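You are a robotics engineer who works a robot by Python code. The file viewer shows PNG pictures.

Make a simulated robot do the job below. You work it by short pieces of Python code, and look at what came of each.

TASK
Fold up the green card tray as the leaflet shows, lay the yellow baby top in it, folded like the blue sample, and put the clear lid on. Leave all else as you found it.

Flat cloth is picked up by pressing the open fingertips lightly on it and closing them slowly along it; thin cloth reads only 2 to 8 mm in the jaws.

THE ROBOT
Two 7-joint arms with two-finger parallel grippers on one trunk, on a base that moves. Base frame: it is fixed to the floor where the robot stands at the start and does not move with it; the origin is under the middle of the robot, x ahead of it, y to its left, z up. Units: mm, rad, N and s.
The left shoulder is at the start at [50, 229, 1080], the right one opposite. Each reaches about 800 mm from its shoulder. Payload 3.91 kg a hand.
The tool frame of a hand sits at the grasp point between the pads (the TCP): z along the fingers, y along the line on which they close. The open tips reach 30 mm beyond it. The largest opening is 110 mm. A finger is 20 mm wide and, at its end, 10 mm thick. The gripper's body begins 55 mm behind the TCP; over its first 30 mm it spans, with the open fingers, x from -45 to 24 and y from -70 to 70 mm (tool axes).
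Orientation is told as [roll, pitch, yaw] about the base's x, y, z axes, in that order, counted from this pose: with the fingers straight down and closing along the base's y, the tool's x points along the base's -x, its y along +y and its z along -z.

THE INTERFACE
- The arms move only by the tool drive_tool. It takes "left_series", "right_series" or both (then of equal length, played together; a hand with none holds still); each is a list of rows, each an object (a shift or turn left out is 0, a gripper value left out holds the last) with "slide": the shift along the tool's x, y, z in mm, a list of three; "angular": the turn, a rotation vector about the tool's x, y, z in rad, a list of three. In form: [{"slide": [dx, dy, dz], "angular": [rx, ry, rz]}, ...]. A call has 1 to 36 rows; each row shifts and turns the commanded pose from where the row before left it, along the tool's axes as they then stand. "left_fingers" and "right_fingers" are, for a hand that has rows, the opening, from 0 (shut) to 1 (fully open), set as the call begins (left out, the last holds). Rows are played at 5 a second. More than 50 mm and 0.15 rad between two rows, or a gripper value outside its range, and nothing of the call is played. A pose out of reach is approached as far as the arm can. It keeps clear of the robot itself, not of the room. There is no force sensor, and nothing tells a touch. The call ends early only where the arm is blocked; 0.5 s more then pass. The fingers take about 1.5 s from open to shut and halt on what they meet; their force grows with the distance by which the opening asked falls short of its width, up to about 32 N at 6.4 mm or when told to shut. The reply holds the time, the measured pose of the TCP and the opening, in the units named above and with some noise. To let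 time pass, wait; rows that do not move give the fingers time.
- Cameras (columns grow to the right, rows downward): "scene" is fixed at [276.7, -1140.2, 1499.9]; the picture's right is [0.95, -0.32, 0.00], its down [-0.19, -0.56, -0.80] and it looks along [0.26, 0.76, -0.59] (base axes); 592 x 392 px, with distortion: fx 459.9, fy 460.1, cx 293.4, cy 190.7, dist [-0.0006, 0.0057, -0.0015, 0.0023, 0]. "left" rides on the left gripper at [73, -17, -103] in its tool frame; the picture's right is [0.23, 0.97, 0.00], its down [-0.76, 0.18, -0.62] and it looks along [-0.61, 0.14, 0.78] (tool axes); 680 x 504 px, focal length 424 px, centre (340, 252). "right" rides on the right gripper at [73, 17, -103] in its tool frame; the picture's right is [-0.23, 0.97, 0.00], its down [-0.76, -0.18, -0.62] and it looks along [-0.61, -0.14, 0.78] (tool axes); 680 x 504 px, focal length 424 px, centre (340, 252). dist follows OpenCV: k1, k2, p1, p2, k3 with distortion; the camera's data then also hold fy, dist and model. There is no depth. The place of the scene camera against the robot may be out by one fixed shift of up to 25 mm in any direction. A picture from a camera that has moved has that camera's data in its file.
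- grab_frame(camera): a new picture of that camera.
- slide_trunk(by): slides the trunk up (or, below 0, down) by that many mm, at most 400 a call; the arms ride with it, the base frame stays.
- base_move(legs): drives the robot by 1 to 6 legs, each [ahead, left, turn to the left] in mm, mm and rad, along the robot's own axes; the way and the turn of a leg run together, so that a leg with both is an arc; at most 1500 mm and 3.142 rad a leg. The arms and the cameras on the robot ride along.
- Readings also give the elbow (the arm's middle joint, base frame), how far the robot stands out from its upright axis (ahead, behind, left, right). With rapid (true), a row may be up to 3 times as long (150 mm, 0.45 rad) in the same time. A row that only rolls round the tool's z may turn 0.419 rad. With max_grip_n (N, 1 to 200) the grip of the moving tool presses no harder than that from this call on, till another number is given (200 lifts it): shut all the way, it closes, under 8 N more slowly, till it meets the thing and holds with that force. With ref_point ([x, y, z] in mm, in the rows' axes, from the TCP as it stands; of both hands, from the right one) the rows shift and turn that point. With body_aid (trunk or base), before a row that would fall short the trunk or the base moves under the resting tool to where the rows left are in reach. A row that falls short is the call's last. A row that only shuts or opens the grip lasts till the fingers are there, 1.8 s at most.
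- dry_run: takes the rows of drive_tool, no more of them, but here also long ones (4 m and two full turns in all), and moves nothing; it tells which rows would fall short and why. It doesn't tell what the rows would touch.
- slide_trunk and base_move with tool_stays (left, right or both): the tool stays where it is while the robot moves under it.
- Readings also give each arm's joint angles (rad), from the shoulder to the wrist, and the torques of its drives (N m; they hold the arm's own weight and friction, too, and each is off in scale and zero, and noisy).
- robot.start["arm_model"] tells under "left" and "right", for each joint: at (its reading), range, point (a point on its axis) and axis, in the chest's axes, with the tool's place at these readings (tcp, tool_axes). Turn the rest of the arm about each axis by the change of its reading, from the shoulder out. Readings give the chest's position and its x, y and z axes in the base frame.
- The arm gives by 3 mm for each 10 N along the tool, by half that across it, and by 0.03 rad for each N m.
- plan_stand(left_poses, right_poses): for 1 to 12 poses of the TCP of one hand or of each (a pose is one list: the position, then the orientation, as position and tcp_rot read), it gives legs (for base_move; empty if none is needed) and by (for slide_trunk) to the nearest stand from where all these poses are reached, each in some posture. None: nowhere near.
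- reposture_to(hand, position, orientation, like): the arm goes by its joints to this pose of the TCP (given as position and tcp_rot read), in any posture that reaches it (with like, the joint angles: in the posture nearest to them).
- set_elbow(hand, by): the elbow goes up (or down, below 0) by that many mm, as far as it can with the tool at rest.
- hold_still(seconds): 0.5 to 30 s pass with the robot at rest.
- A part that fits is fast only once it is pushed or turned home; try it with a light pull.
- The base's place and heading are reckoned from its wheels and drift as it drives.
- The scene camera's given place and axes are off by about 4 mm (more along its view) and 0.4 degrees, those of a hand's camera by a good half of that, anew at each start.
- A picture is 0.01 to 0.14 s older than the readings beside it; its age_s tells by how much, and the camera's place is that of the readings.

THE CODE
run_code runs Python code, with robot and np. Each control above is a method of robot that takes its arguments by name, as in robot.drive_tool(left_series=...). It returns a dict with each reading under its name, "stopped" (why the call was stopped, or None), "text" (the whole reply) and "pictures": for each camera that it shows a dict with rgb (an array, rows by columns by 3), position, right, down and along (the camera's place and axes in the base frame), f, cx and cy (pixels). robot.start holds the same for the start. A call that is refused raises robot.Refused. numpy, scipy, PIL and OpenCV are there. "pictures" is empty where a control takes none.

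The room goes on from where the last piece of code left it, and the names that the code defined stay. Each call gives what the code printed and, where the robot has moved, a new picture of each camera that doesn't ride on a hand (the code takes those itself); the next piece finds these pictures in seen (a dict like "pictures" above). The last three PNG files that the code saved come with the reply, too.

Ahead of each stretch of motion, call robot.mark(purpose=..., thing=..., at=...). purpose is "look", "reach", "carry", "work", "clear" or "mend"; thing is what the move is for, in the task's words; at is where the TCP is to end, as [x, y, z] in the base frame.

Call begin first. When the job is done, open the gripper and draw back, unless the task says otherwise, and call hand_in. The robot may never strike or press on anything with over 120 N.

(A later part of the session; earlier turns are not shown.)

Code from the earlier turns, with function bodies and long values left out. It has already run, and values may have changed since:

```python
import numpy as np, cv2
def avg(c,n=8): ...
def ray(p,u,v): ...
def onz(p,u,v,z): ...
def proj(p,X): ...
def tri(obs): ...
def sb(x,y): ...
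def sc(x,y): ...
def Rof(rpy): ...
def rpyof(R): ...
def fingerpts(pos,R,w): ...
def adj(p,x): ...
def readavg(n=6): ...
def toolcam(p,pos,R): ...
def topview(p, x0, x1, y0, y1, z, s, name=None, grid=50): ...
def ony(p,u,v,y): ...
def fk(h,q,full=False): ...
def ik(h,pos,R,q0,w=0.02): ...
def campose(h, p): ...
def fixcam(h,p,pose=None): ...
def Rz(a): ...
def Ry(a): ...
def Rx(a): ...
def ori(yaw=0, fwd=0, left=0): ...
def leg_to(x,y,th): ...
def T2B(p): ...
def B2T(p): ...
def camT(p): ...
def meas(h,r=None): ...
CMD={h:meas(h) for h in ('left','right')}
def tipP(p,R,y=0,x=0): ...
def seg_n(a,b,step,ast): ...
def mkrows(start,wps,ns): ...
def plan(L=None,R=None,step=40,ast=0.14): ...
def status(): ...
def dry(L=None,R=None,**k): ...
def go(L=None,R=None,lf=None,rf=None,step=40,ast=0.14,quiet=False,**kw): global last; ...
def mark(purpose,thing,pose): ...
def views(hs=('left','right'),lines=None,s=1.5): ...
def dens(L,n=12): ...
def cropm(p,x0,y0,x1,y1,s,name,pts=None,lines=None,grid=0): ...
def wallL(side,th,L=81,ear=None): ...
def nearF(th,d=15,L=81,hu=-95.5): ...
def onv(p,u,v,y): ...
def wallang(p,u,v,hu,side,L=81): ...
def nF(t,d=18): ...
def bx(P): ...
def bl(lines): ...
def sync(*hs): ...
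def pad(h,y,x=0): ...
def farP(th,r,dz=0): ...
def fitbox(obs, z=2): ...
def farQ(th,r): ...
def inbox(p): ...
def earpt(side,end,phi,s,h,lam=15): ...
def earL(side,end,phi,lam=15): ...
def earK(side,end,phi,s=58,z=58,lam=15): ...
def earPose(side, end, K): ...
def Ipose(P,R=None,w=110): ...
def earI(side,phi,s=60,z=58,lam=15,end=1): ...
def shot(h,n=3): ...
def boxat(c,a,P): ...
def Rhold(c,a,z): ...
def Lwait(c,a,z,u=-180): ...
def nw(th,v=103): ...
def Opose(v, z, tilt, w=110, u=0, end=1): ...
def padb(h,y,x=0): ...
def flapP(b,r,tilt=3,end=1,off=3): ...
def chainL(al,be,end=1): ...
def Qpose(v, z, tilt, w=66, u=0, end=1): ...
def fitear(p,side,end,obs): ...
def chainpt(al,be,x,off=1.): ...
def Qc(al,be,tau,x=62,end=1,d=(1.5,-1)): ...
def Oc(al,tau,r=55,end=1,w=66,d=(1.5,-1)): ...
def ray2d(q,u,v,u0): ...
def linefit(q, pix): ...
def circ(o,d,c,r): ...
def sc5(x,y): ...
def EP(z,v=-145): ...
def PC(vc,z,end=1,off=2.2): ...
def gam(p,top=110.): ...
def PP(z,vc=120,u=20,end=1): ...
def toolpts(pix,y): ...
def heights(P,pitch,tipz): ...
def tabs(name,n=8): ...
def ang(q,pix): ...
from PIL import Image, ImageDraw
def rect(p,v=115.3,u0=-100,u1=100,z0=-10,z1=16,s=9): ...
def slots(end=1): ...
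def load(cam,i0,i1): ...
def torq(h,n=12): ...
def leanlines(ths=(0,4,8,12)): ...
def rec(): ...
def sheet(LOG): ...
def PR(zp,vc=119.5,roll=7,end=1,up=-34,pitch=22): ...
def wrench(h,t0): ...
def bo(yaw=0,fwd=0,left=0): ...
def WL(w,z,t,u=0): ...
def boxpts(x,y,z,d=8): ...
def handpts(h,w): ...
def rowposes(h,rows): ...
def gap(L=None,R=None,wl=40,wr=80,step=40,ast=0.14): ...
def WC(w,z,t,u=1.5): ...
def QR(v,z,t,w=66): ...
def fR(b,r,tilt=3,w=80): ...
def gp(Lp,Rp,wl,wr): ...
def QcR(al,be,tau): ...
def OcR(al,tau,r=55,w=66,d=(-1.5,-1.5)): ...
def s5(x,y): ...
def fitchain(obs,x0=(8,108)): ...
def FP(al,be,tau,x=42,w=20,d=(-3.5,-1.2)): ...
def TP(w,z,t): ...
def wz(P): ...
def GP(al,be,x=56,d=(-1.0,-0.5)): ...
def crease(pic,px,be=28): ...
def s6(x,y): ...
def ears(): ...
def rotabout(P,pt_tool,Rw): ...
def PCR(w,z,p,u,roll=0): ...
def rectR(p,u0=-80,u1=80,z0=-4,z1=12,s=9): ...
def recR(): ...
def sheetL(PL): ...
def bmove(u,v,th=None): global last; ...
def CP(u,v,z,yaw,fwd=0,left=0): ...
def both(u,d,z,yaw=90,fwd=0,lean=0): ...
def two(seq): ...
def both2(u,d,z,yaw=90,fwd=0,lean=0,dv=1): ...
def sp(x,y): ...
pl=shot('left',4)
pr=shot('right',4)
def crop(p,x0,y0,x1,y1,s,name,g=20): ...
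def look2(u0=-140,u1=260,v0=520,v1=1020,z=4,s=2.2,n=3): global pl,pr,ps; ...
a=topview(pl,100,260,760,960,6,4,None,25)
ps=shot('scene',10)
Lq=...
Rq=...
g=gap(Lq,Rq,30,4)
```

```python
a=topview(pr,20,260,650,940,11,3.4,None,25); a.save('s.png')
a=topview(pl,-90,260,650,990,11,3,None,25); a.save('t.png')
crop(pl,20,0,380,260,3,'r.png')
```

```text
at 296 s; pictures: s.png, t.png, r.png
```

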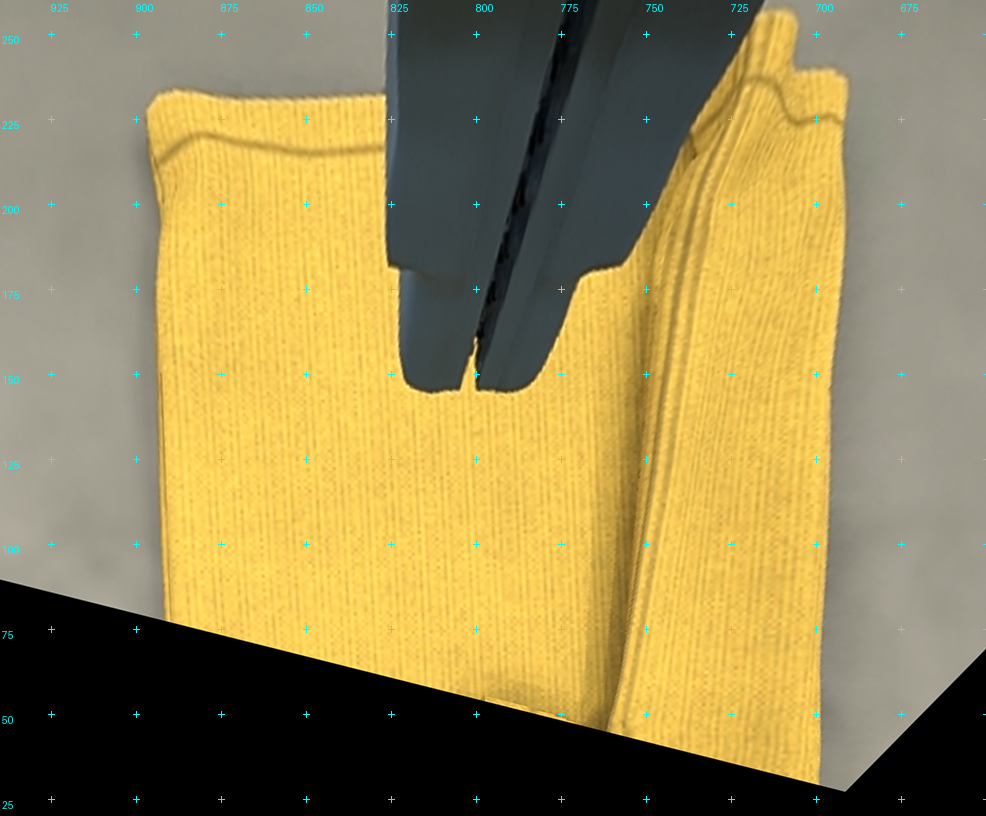

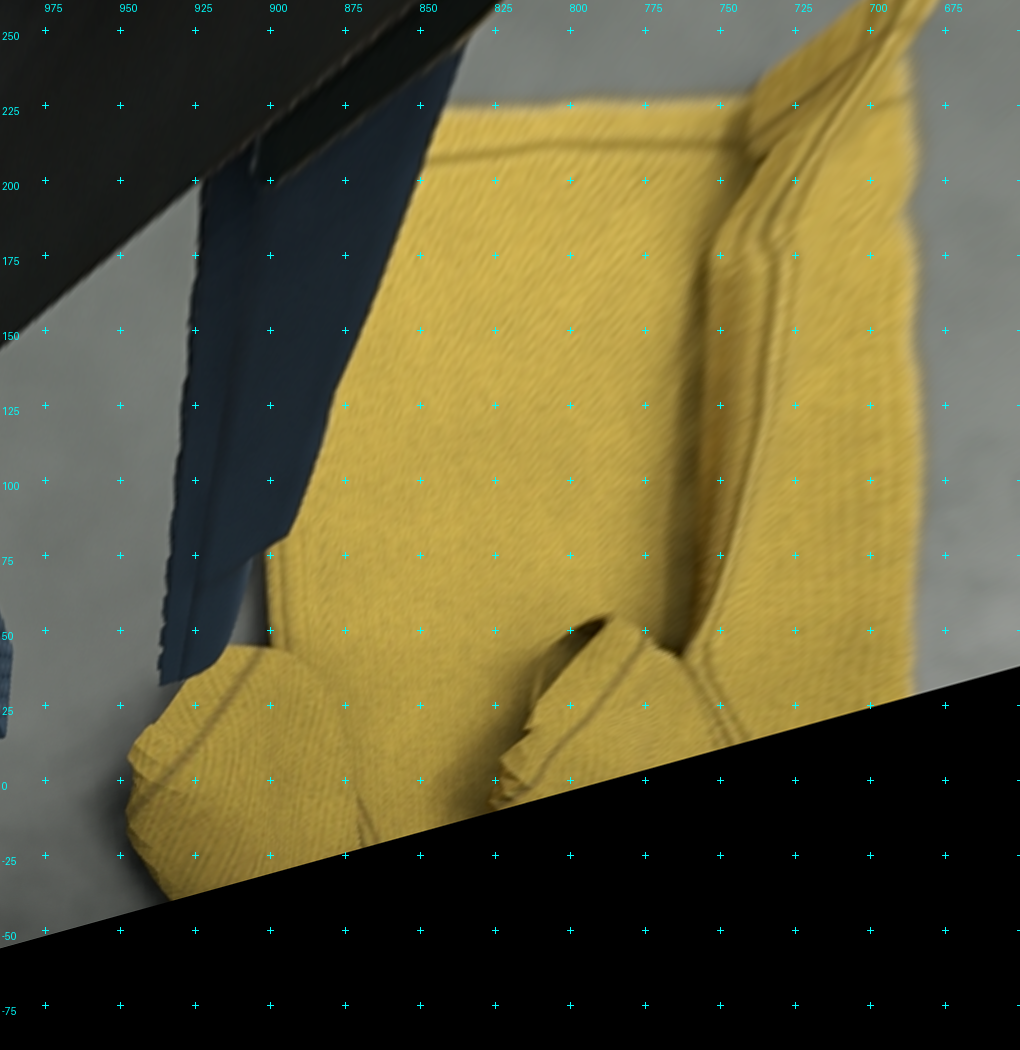

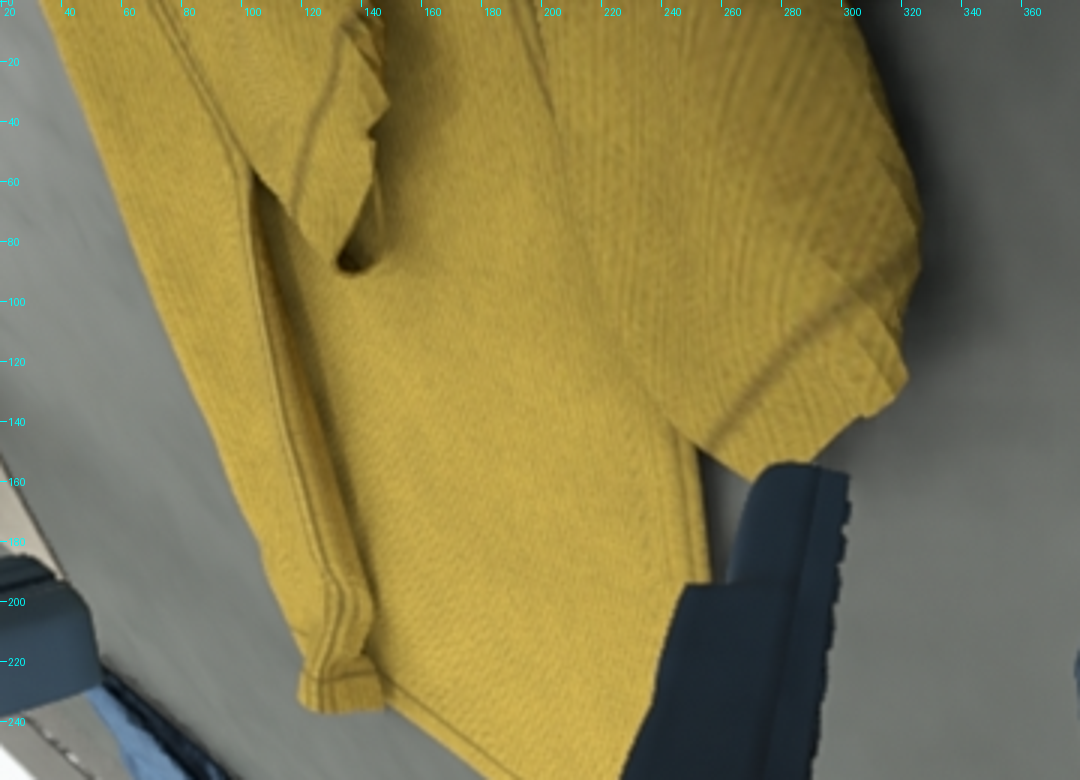

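```python
ps=shot('scene',10); crop(ps,185,85,235,120,22,'s.png',5)
for nm,o in dict(top=[(pl,322,125),(ps,209,94.8)],bot=[(pl,271,160),(ps,223.8,98.6)],cuffRtop=[(pl,140,5),(ps,219,111)],cuffRbot=[(pl,136,89),(ps,238.5,110.5)]).items():
    X,r=tri(o); print(nm,X.round(0),np.round(r,1))
print(pl['position'])
```

```text
top [  4. 951.  16.] [0.1 0.1]
bot [ 43. 914.  10.] [1.6 1.6]
cuffRtop [ -9. 826.  14.] [0.6 0.6]
cuffRbot [ 48. 799.  14.] [0.9 0.9]
[ -99.27 1049.78  148.54]
at 296 s; pictures: s.png
```

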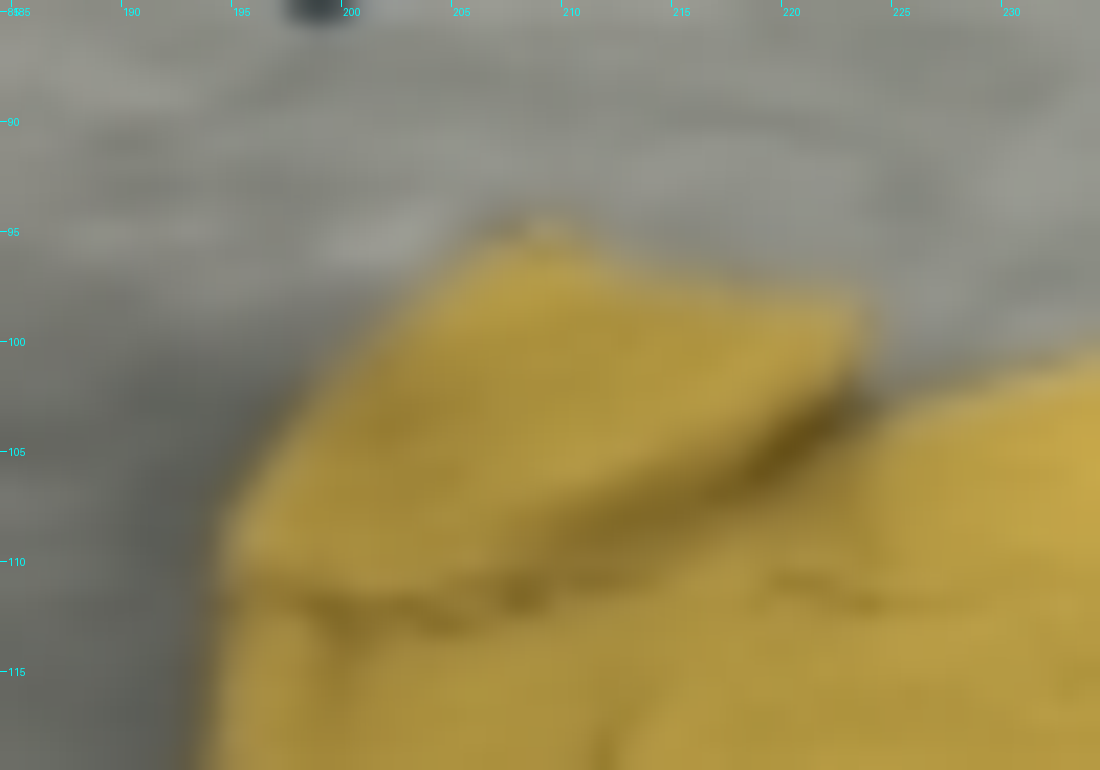

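```python
Lq=[CP(0,975,52,0,10,-25),CP(-2,968,50,0,10,-18),CP(-3,962,48,0,10,-12),CP(-3,958,46,0,10,-8),CP(-3,952,44,0,10,-5),CP(-3,946,42,0,10,-4),CP(-3,942,40,0,10,-3.5)]
Rq=[CP(8,750,40,0,6,0),CP(2,747,8,0,3,0),CP(2,723,8,0,3,0),CP(8,721,45,0,6,0),CP(130,760,75,0,14,0),CP(210,840,65,0,19,-2),CP(222,884,42,0,20,-3.5)]
g=gap(Lq,Rq,36,4); print(g); dry(Lq+[CP(-3,940,1,0,10,-3.5)],Rq+[CP(224,885,2,0,20,-3.5)])
```

```text
[109, 122, 135, 134, 151, 143, 126, 108, 96, 96, 69, 41, 37, 36, 40]
17 rows
every row is in reach
at 296 s; pictures: scene
```

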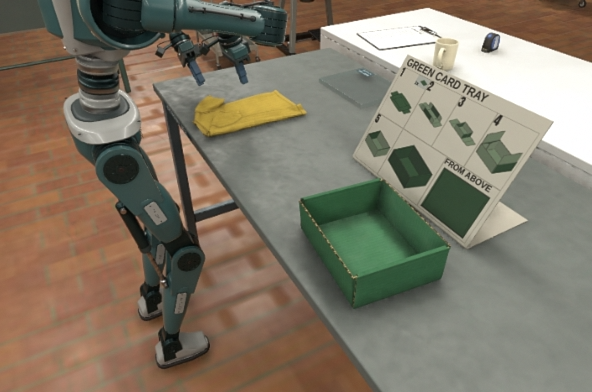

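```python
mark('mend','yellow baby top (ease the right flap back)',Rq[2])
go(Lq[:4],Rq[:4],lf=36,step=22,max_grip_n=20)
look2(n=4)
topview(ps,-140,300,550,1030,8,2.3,'s.png',25)
a=topview(pr,-90,260,650,940,11,3,None,25); a.save('t.png')
```

```text
12 rows t 299.4
left tip [ -3.4 958.6  47.2] err [-0.6  0.7  1.1] rot [-0.01 -0.01 -0.  ] w 36.4 q [ 0.87  1.09 -1.52  2.29  0.8  -1.18  1.29]
right tip [  3.3 721.9  47.5] err [-4.7  0.9  2.5] rot [-0. -0. -0.] w 1.1 q [ 1.21  0.43 -1.81  2.04  0.99 -1.4   1.71]
at 299 s; pictures: scene, l.png, s.png, t.png
```

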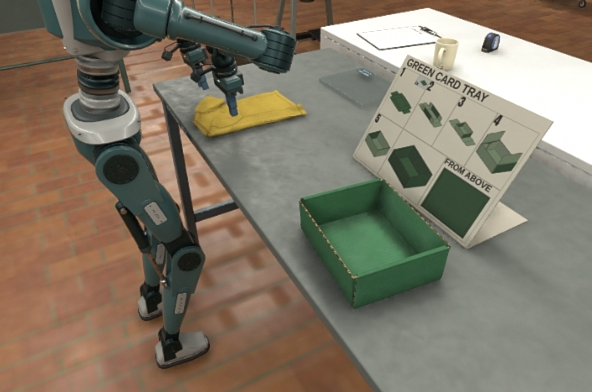

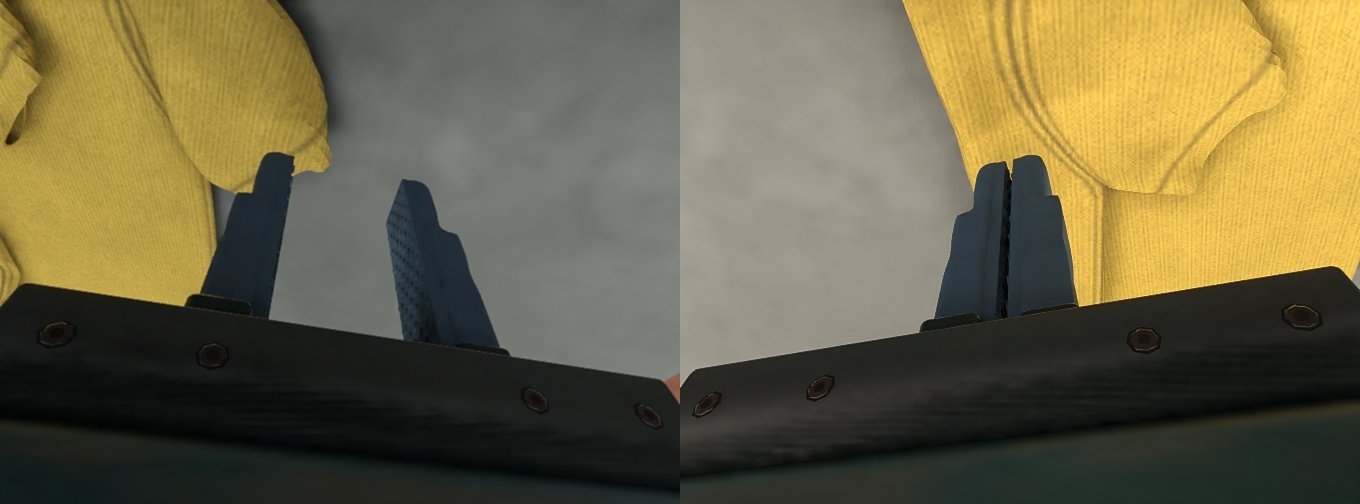

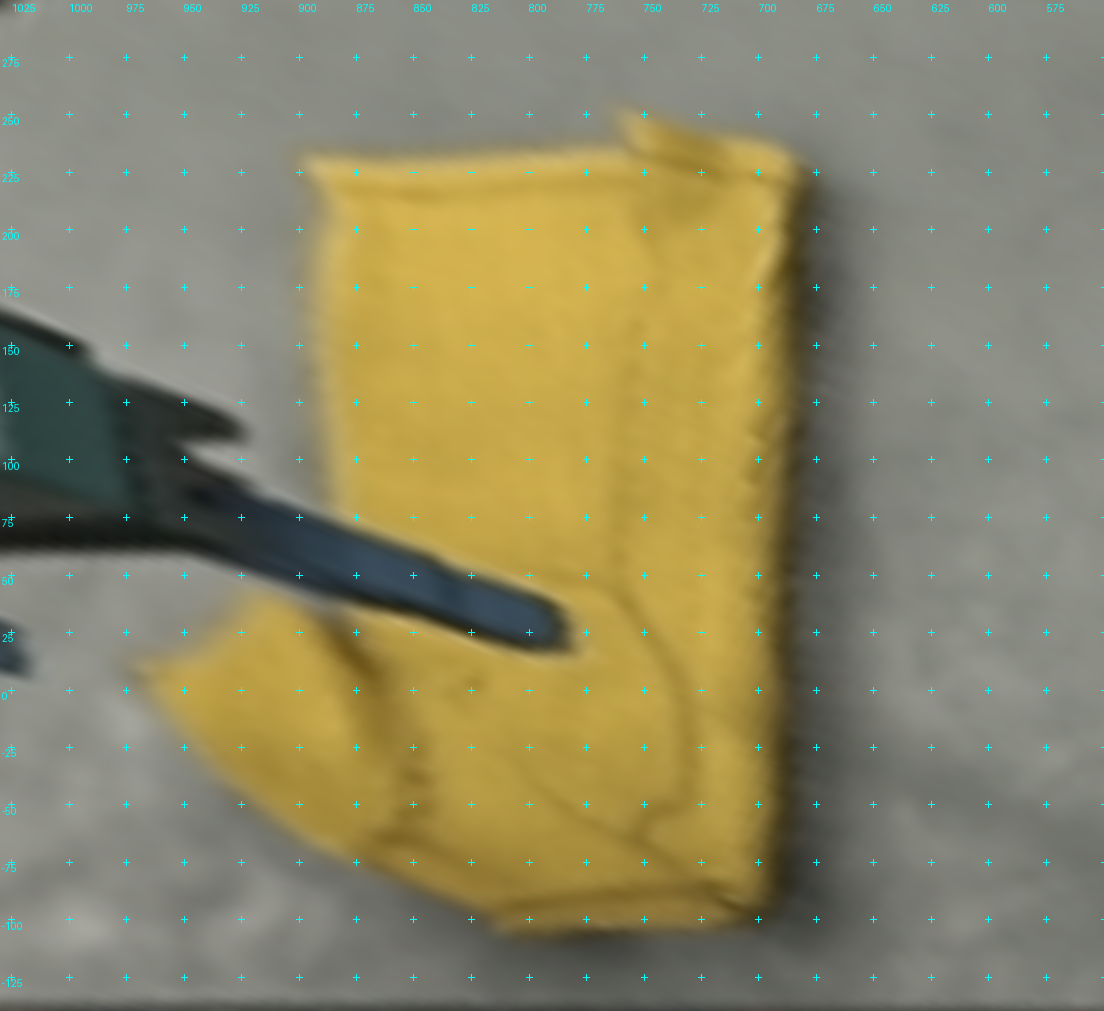

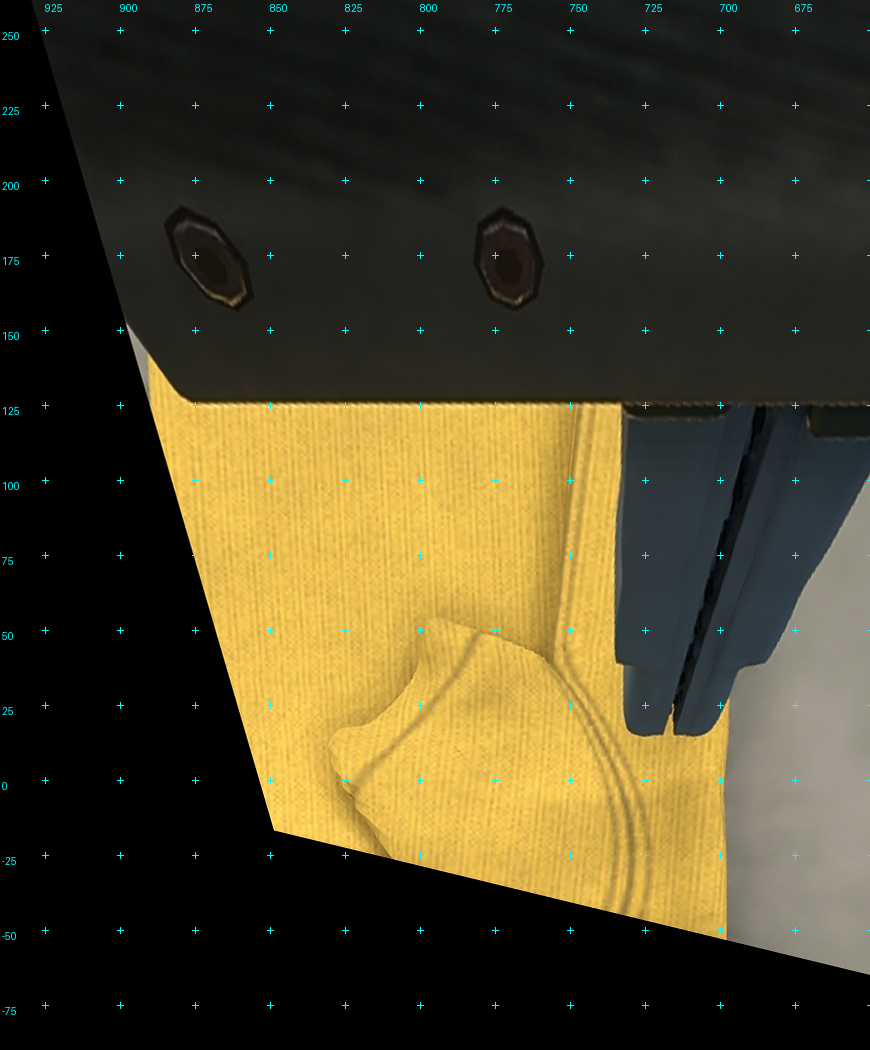

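```python
Rq=[CP(12,733,22,0,2,0),CP(14,733,4.5,0,0,0),CP(14,732,4,0,0,0),CP(14,724,4,0,0,0),CP(14,716,4,0,0,0),CP(14,707,4,0,0,0)]
mark('mend','yellow baby top (ease the right flap back)',Rq[-1])
go(None,Rq,step=22)
pr=shot('right',3); ps=shot('scene',4)
topview(ps,-140,300,550,1030,8,2.3,'s.png',25)
a=topview(pr,-90,160,650,940,11,3,None,25); a.save('t.png')
```

```text
7 rows t 301.1
left tip [ -3.3 958.2  47.4] err [-0.3  0.2  1.4] rot [-0.  0. -0.] w 36.4 q [ 0.87  1.08 -1.52  2.29  0.81 -1.18  1.29]
right tip [ 11.4 706.4   6.5] err [-2.5 -0.7  2.5] rot [ 0.  0. -0.] w 1.1 q [ 1.15  0.46 -1.83  1.89  1.05 -1.3   1.56]
at 301 s; pictures: scene, s.png, t.png
```

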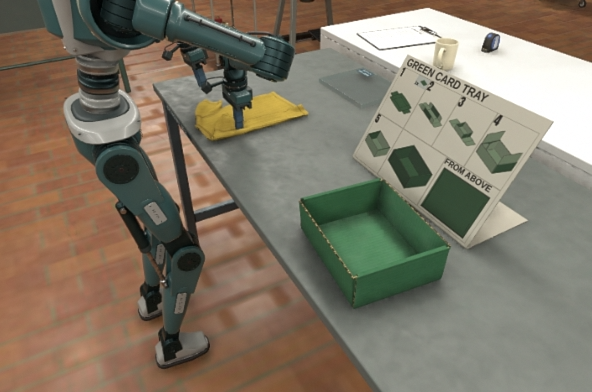

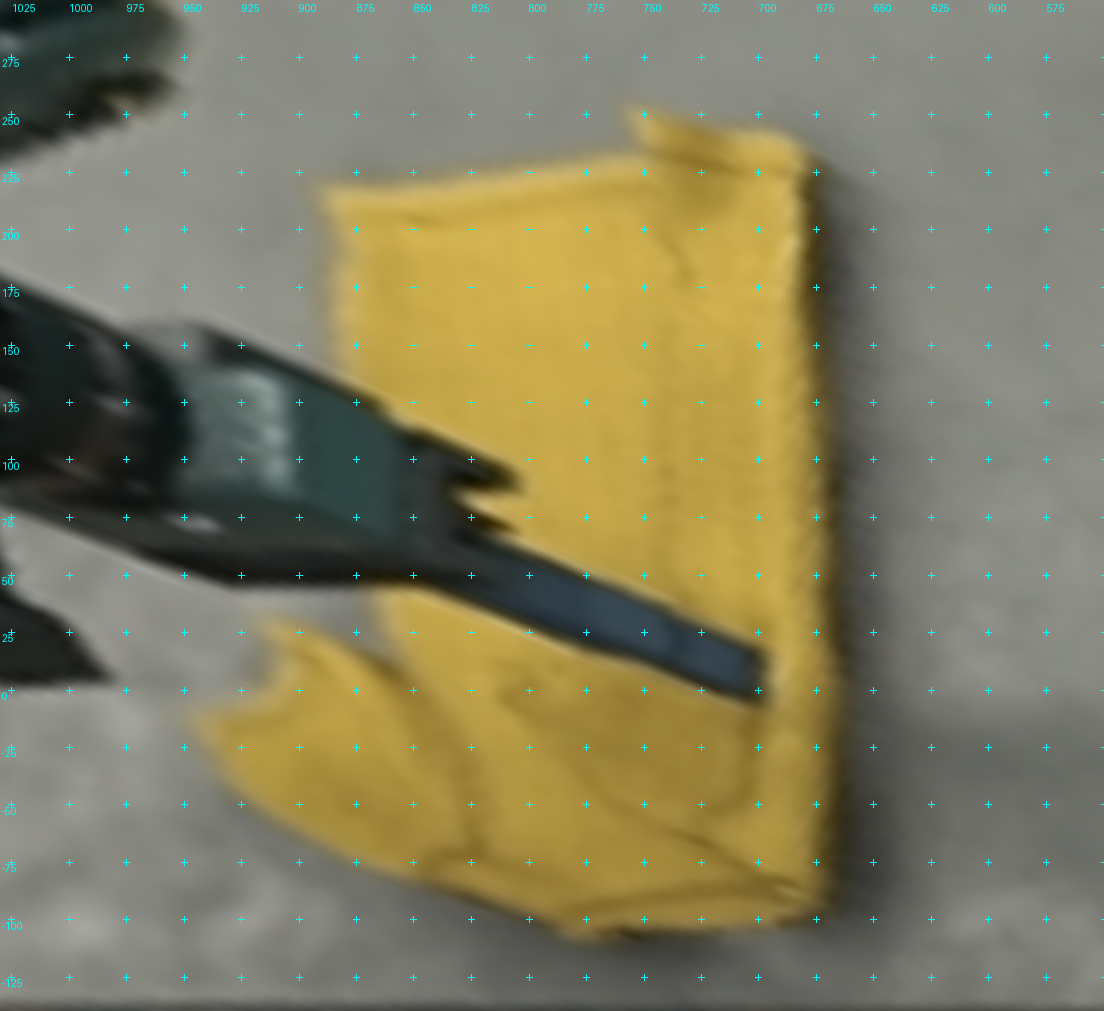

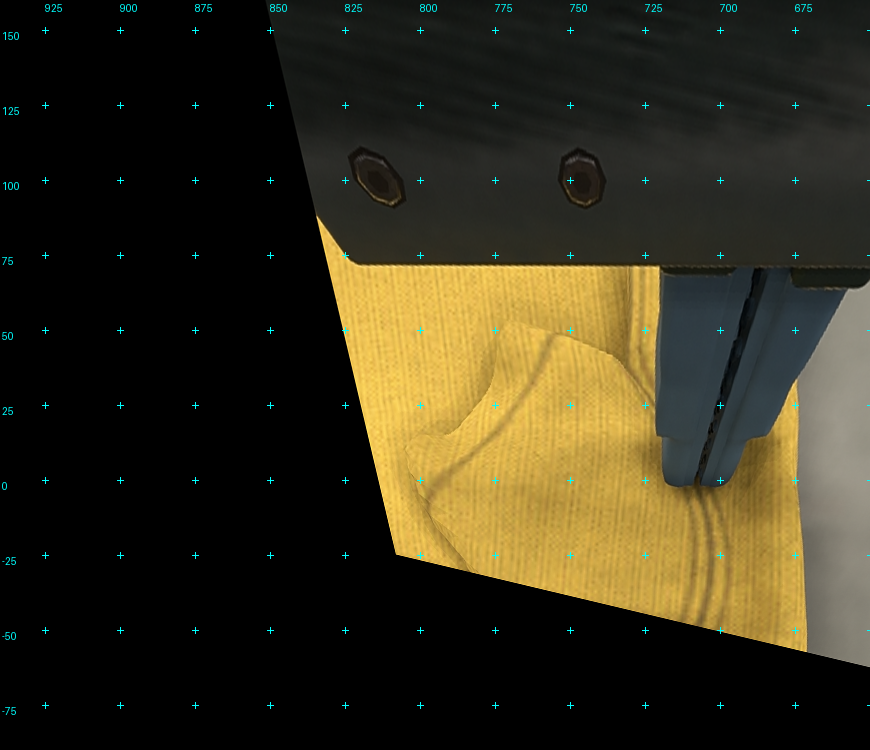

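```python
pl=shot('left',4); ps=shot('scene',8)
crop(ps,185,85,235,120,20,'s.png',5); crop(pl,100,0,460,260,3,'r.png')
a=topview(pl,-70,100,780,990,10,4,None,25); a.save('t.png')
```

```text
at 301 s; pictures: s.png, r.png, t.png
```

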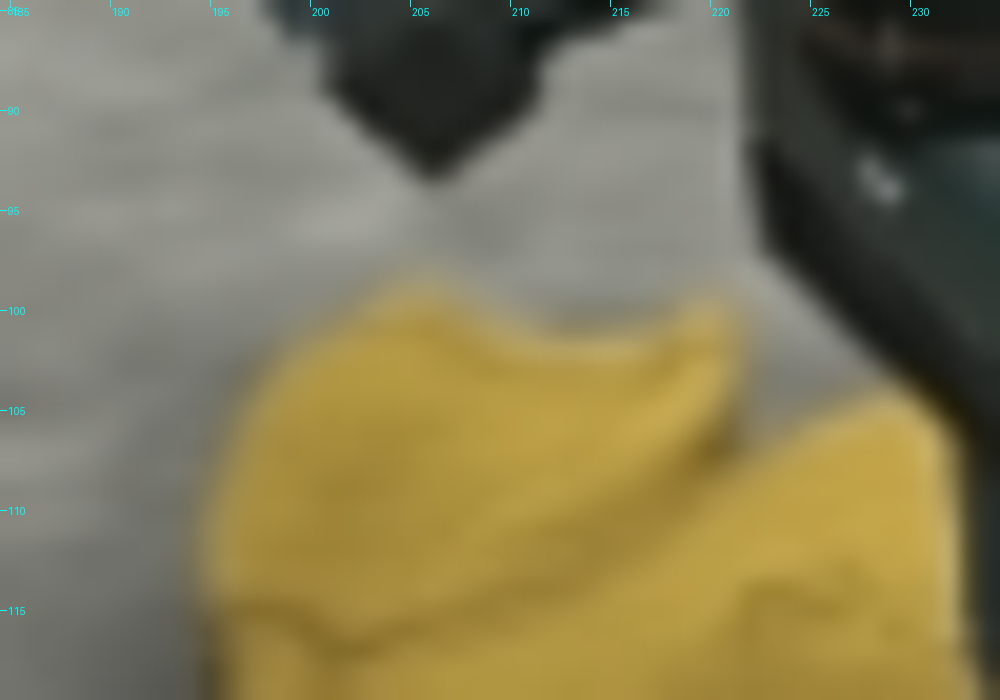

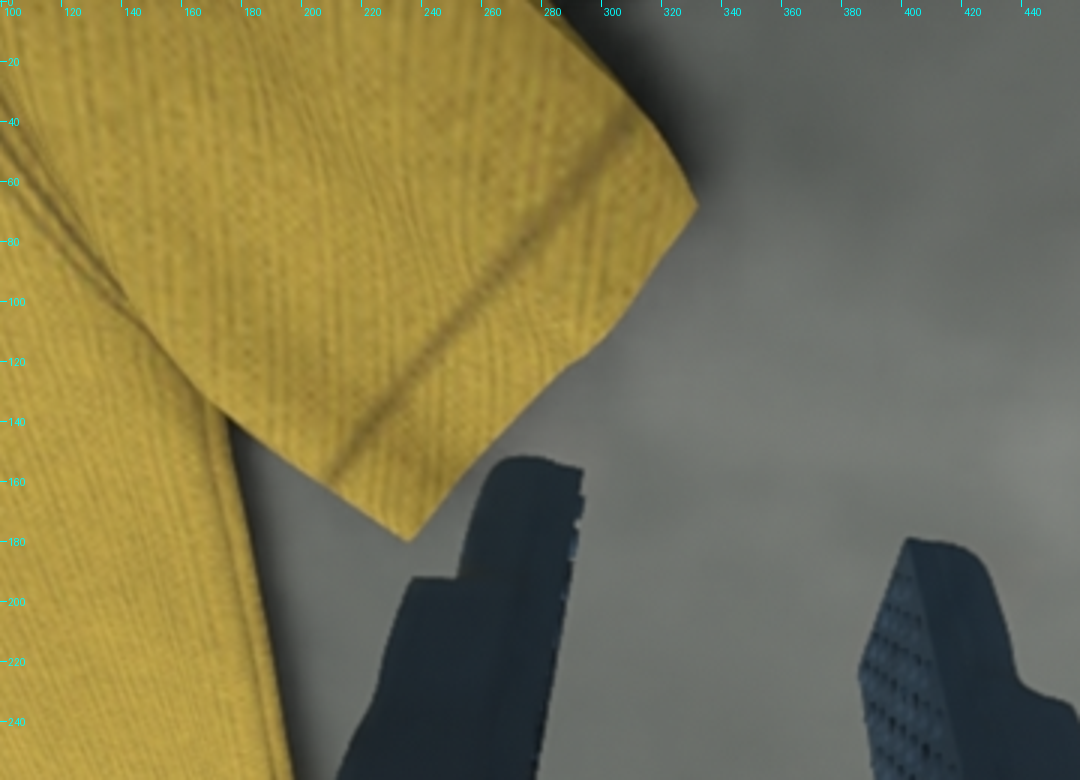

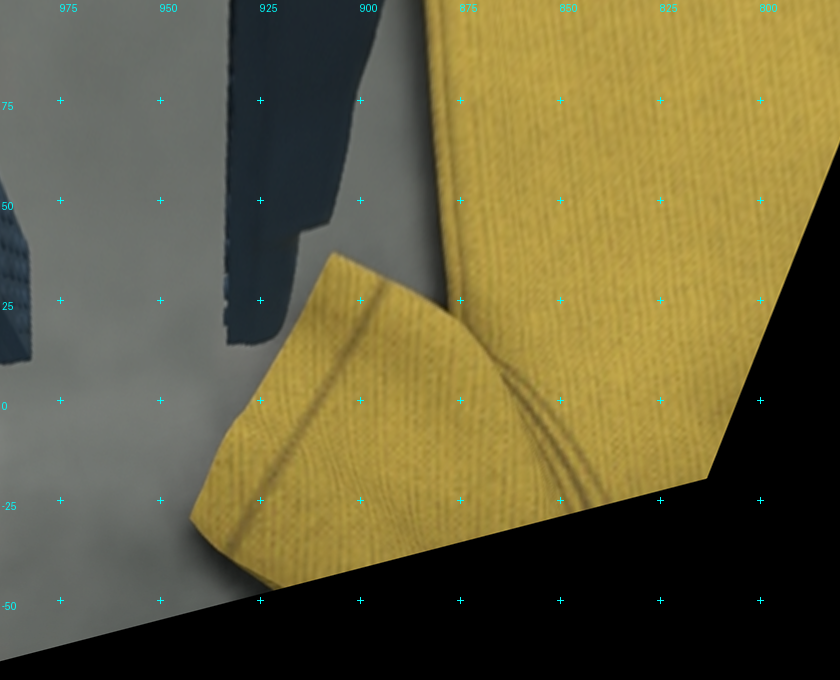

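```python
L1=CP(-20,926,-0.5,-15,5,-3.5)
mark('reach','yellow baby top (left cuff)',L1)
go([CP(-20,927,22,-15,6,-3.5),L1],[CP(14,707,6,0,0,0),CP(14,707,7,0,0,0)],step=20)
pl=shot('left',1); Image.fromarray(pl['rgb']).save('r.png')
```

```text
5 rows t 302.6
left tip [-21.9 924.6   2. ] err [-2.1 -1.3  2.5] rot [-0.01 -0.   -0.01] w 36.3 q [ 0.84  0.87 -1.61  2.16  0.76 -1.28  1.14]
right tip [ 10.3 706.7   9.4] err [-3.7 -0.4  2.4] rot [ 0. -0. -0.] w 1.1 q [ 1.15  0.46 -1.83  1.9   1.05 -1.3   1.57]
at 303 s; pictures: scene, r.png
```

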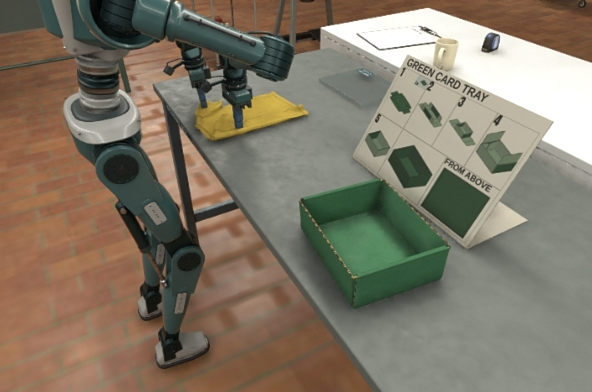

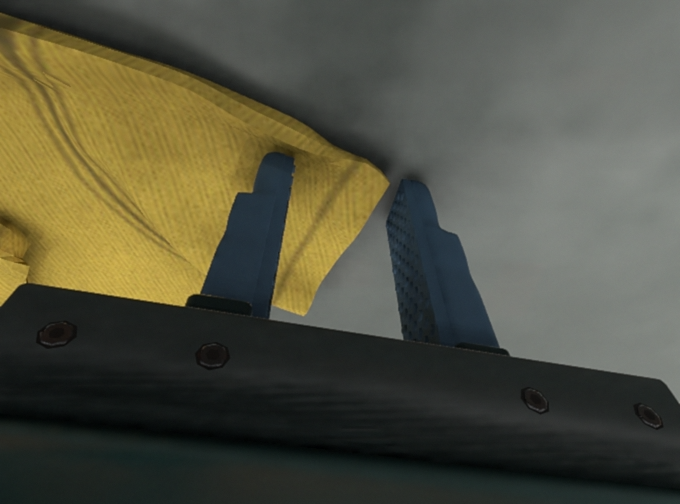

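```python
mark('work','yellow baby top (pinch the left cuff)',L1)
last=robot.drive_tool(left_series=[{}]*5,left_fingers=0,max_grip_n=7.5)
print(last['t']); status()
look2(n=3)
topview(ps,-140,300,550,1030,8,2.3,'s.png',25)
a=topview(pr,-90,160,650,940,11,3,None,25); a.save('t.png')
```

```text
305.7
left tip [-21.9 924.    3.4] err [-1.9 -1.8  3.9] rot [-0.01 -0.   -0.  ] w 4.2 q [ 0.84  0.87 -1.61  2.16  0.76 -1.29  1.14]
right tip [ 10.2 706.6   9.7] err [-3.8 -0.4  2.7] rot [ 0.  0. -0.] w 1.0 q [ 1.15  0.46 -1.83  1.9   1.06 -1.3   1.57]
at 306 s; pictures: scene, l.png, s.png, t.png
```

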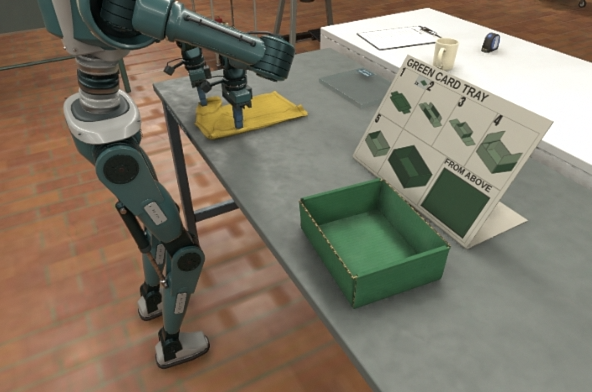

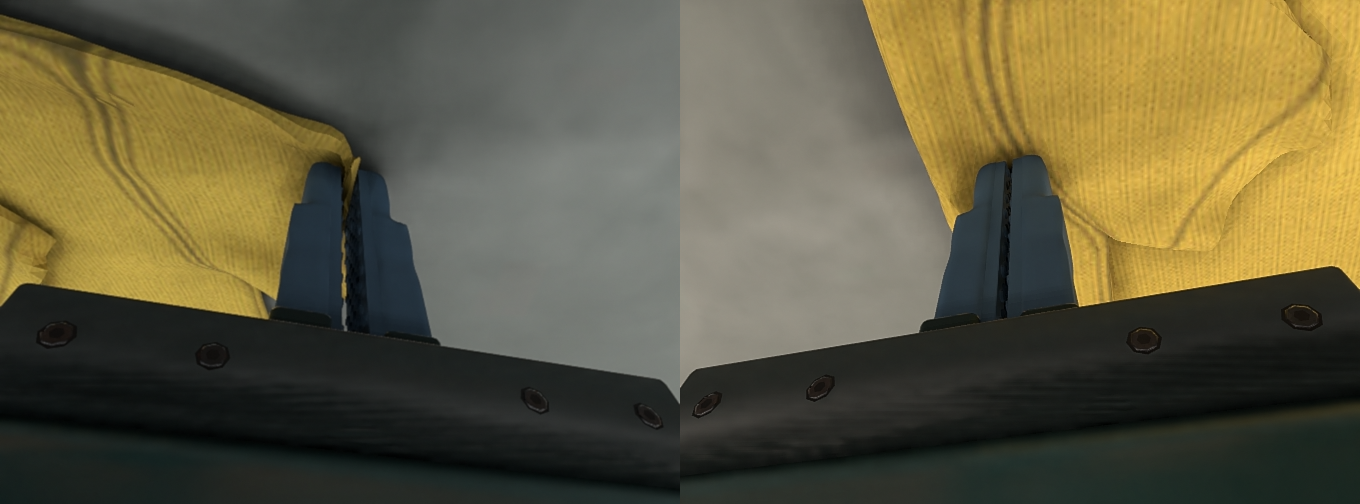

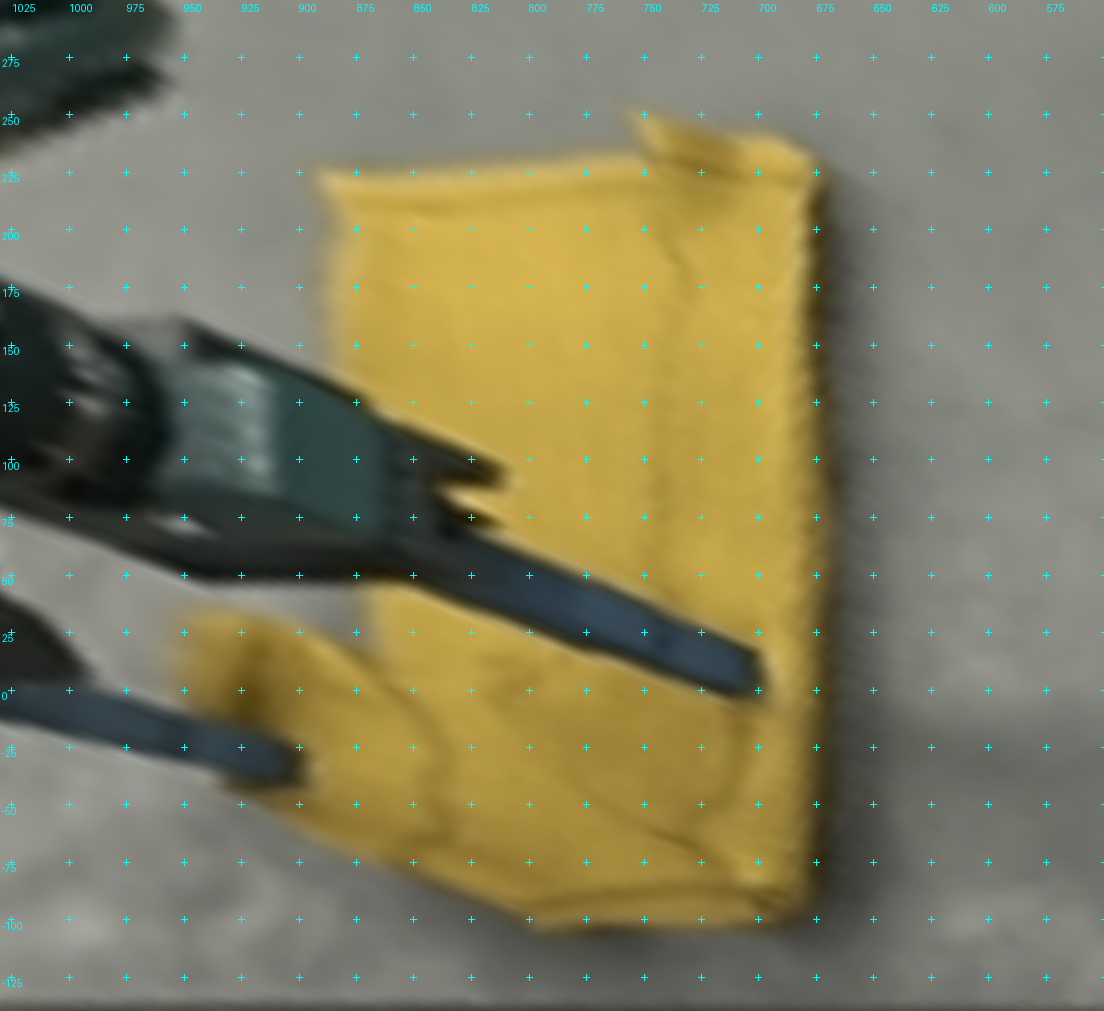

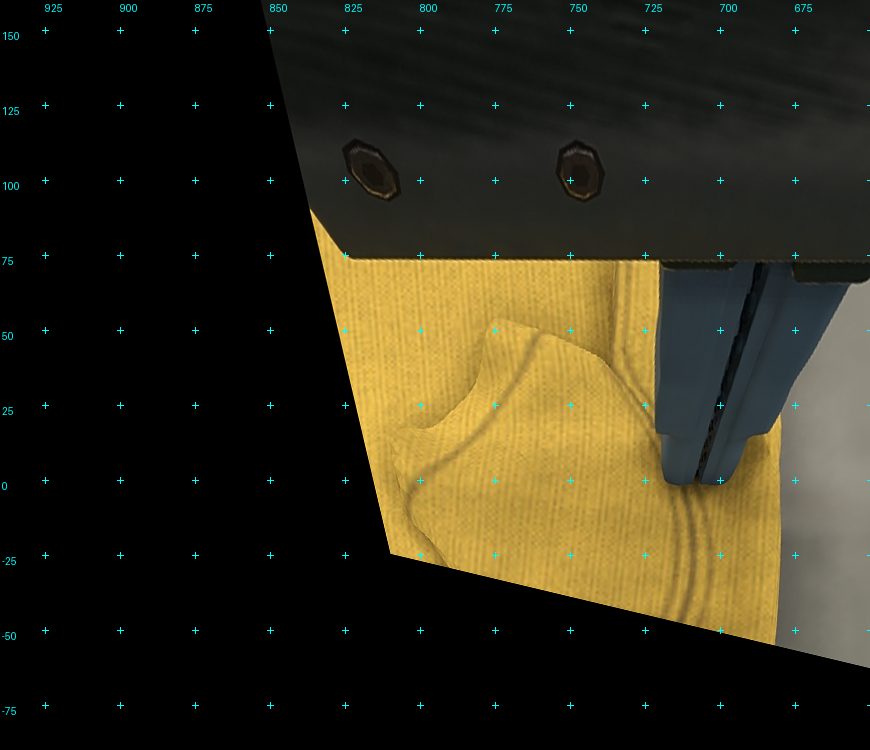

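```python
Lq=[CP(-20,926,5,-15,5,-3.5),CP(-19,936,9,-12,5,-3.5),CP(-18,946,10,-10,5,-3.5)]
Rq=[CP(14,707,4.3,0,0,0),CP(14,706,4.3,0,0,0),CP(14,704,4.3,0,0,0)]
mark('mend','yellow baby top (roll the right fold back to its line)',Lq[-1])
go(Lq,Rq,lf=0,step=5,max_grip_n=20)
look2(n=3)
topview(ps,-140,300,550,1030,8,2.3,'s.png',25)
a=topview(pr,-90,160,650,940,11,3,None,25); a.save('t.png')
```

```text
8 rows t 307.8
left tip [-18.7 944.9  10.9] err [-0.6 -1.1  0.9] rot [-0.  0. -0.] w 3.5 q [ 0.86  0.94 -1.6   2.19  0.8  -1.27  1.18]
right tip [ 10.6 703.2   7.5] err [-3.4 -0.9  3.2] rot [ 0.  0. -0.] w 1.0 q [ 1.15  0.47 -1.83  1.9   1.05 -1.3   1.56]
at 308 s; pictures: scene, l.png, s.png, t.png
```

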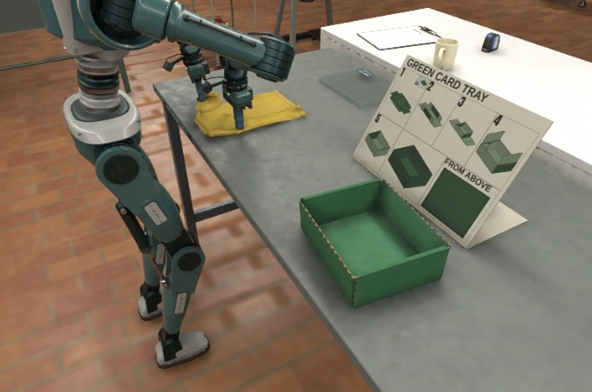

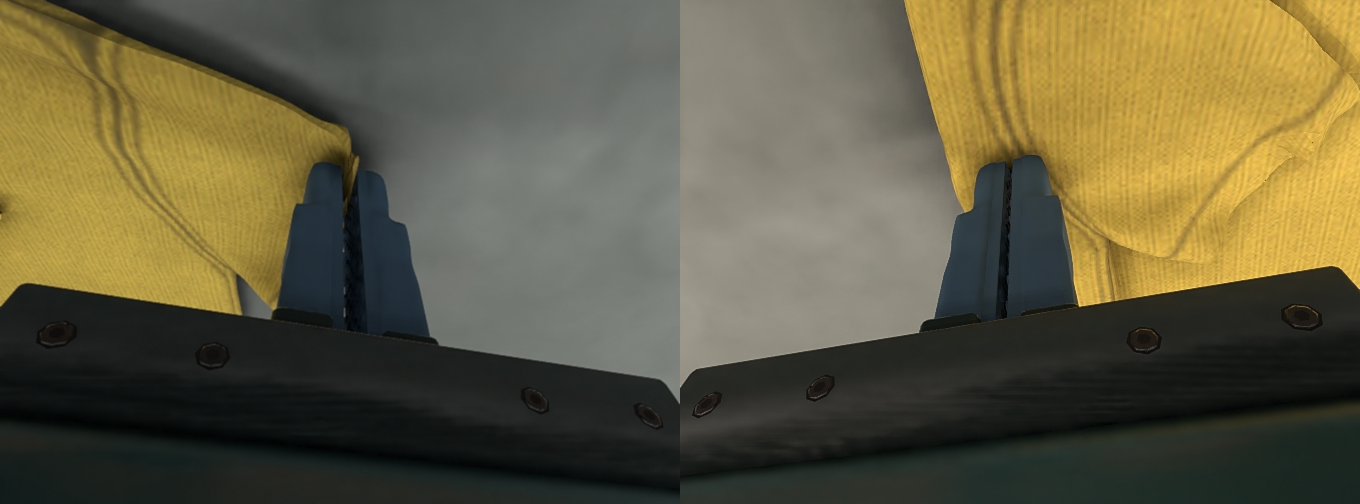

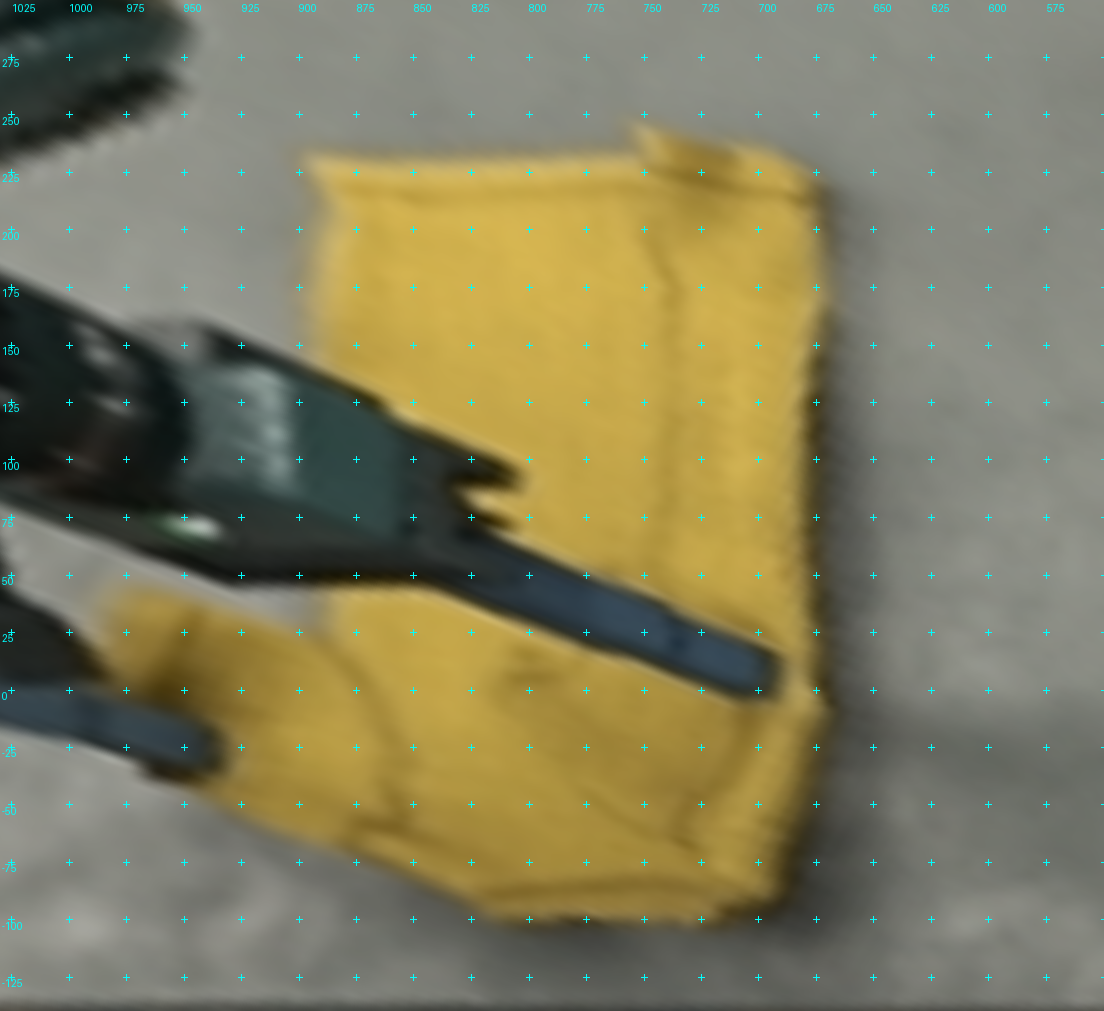

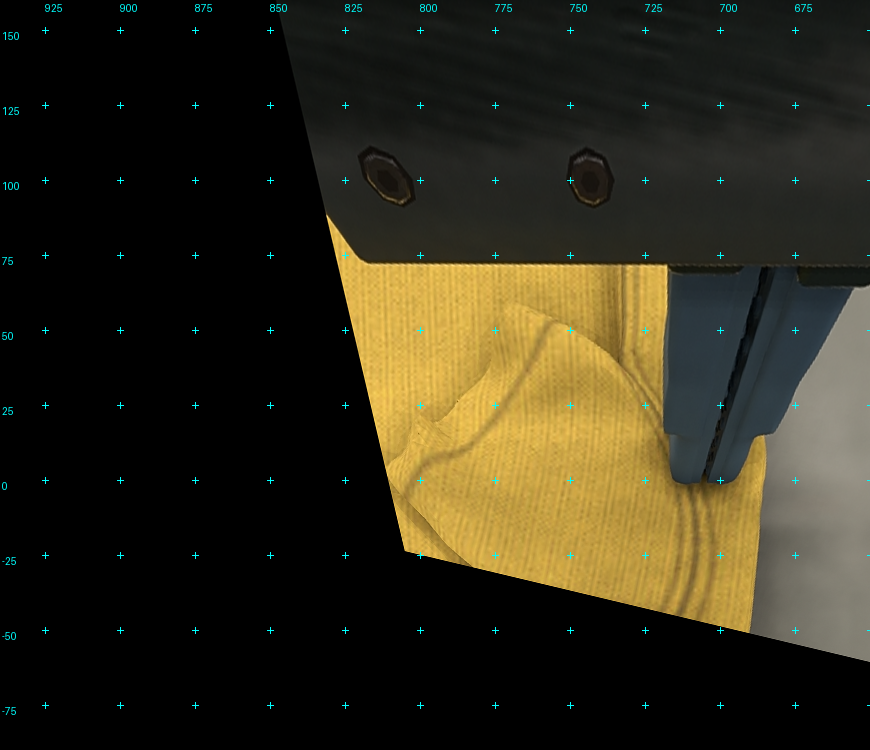

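```python
Rq=[CP(130,760,70,0,14,0),CP(205,840,60,0,19,-2),CP(220,882,42,0,20,-3.5)]
mark('reach','yellow baby top (left hem corner)',CP(222,884,2,0,20,-3.5))
go(None,[CP(18,705,36,0,3,0)],step=20,quiet=True)
g=gap([CMD['left']]*3,Rq,4,30); print(g); assert min(g)>20
go(None,Rq,rf=30,step=35)
look2(n=3)
topview(ps,-140,300,550,1030,8,2.3,'s.png',25)
a=topview(pr,140,260,780,940,6,5,None,25); a.save('t.png')
```

```text
[87, 81, 84, 77, 51, 43, 44, 46, 47]
10 rows t 311.1
left tip [-18.6 944.5  11.1] err [-0.4 -1.4  1.1] rot [-0.  0. -0.] w 3.5 q [ 0.87  0.94 -1.6   2.19  0.8  -1.27  1.18]
right tip [216.7 881.2  45.2] err [-3.2 -0.8  3.2] rot [-0.  0. -0.] w 29.9 q [ 1.23 -0.26 -1.74  0.84  1.01 -1.23  1.28]
at 311 s; pictures: scene, l.png, s.png, t.png
```

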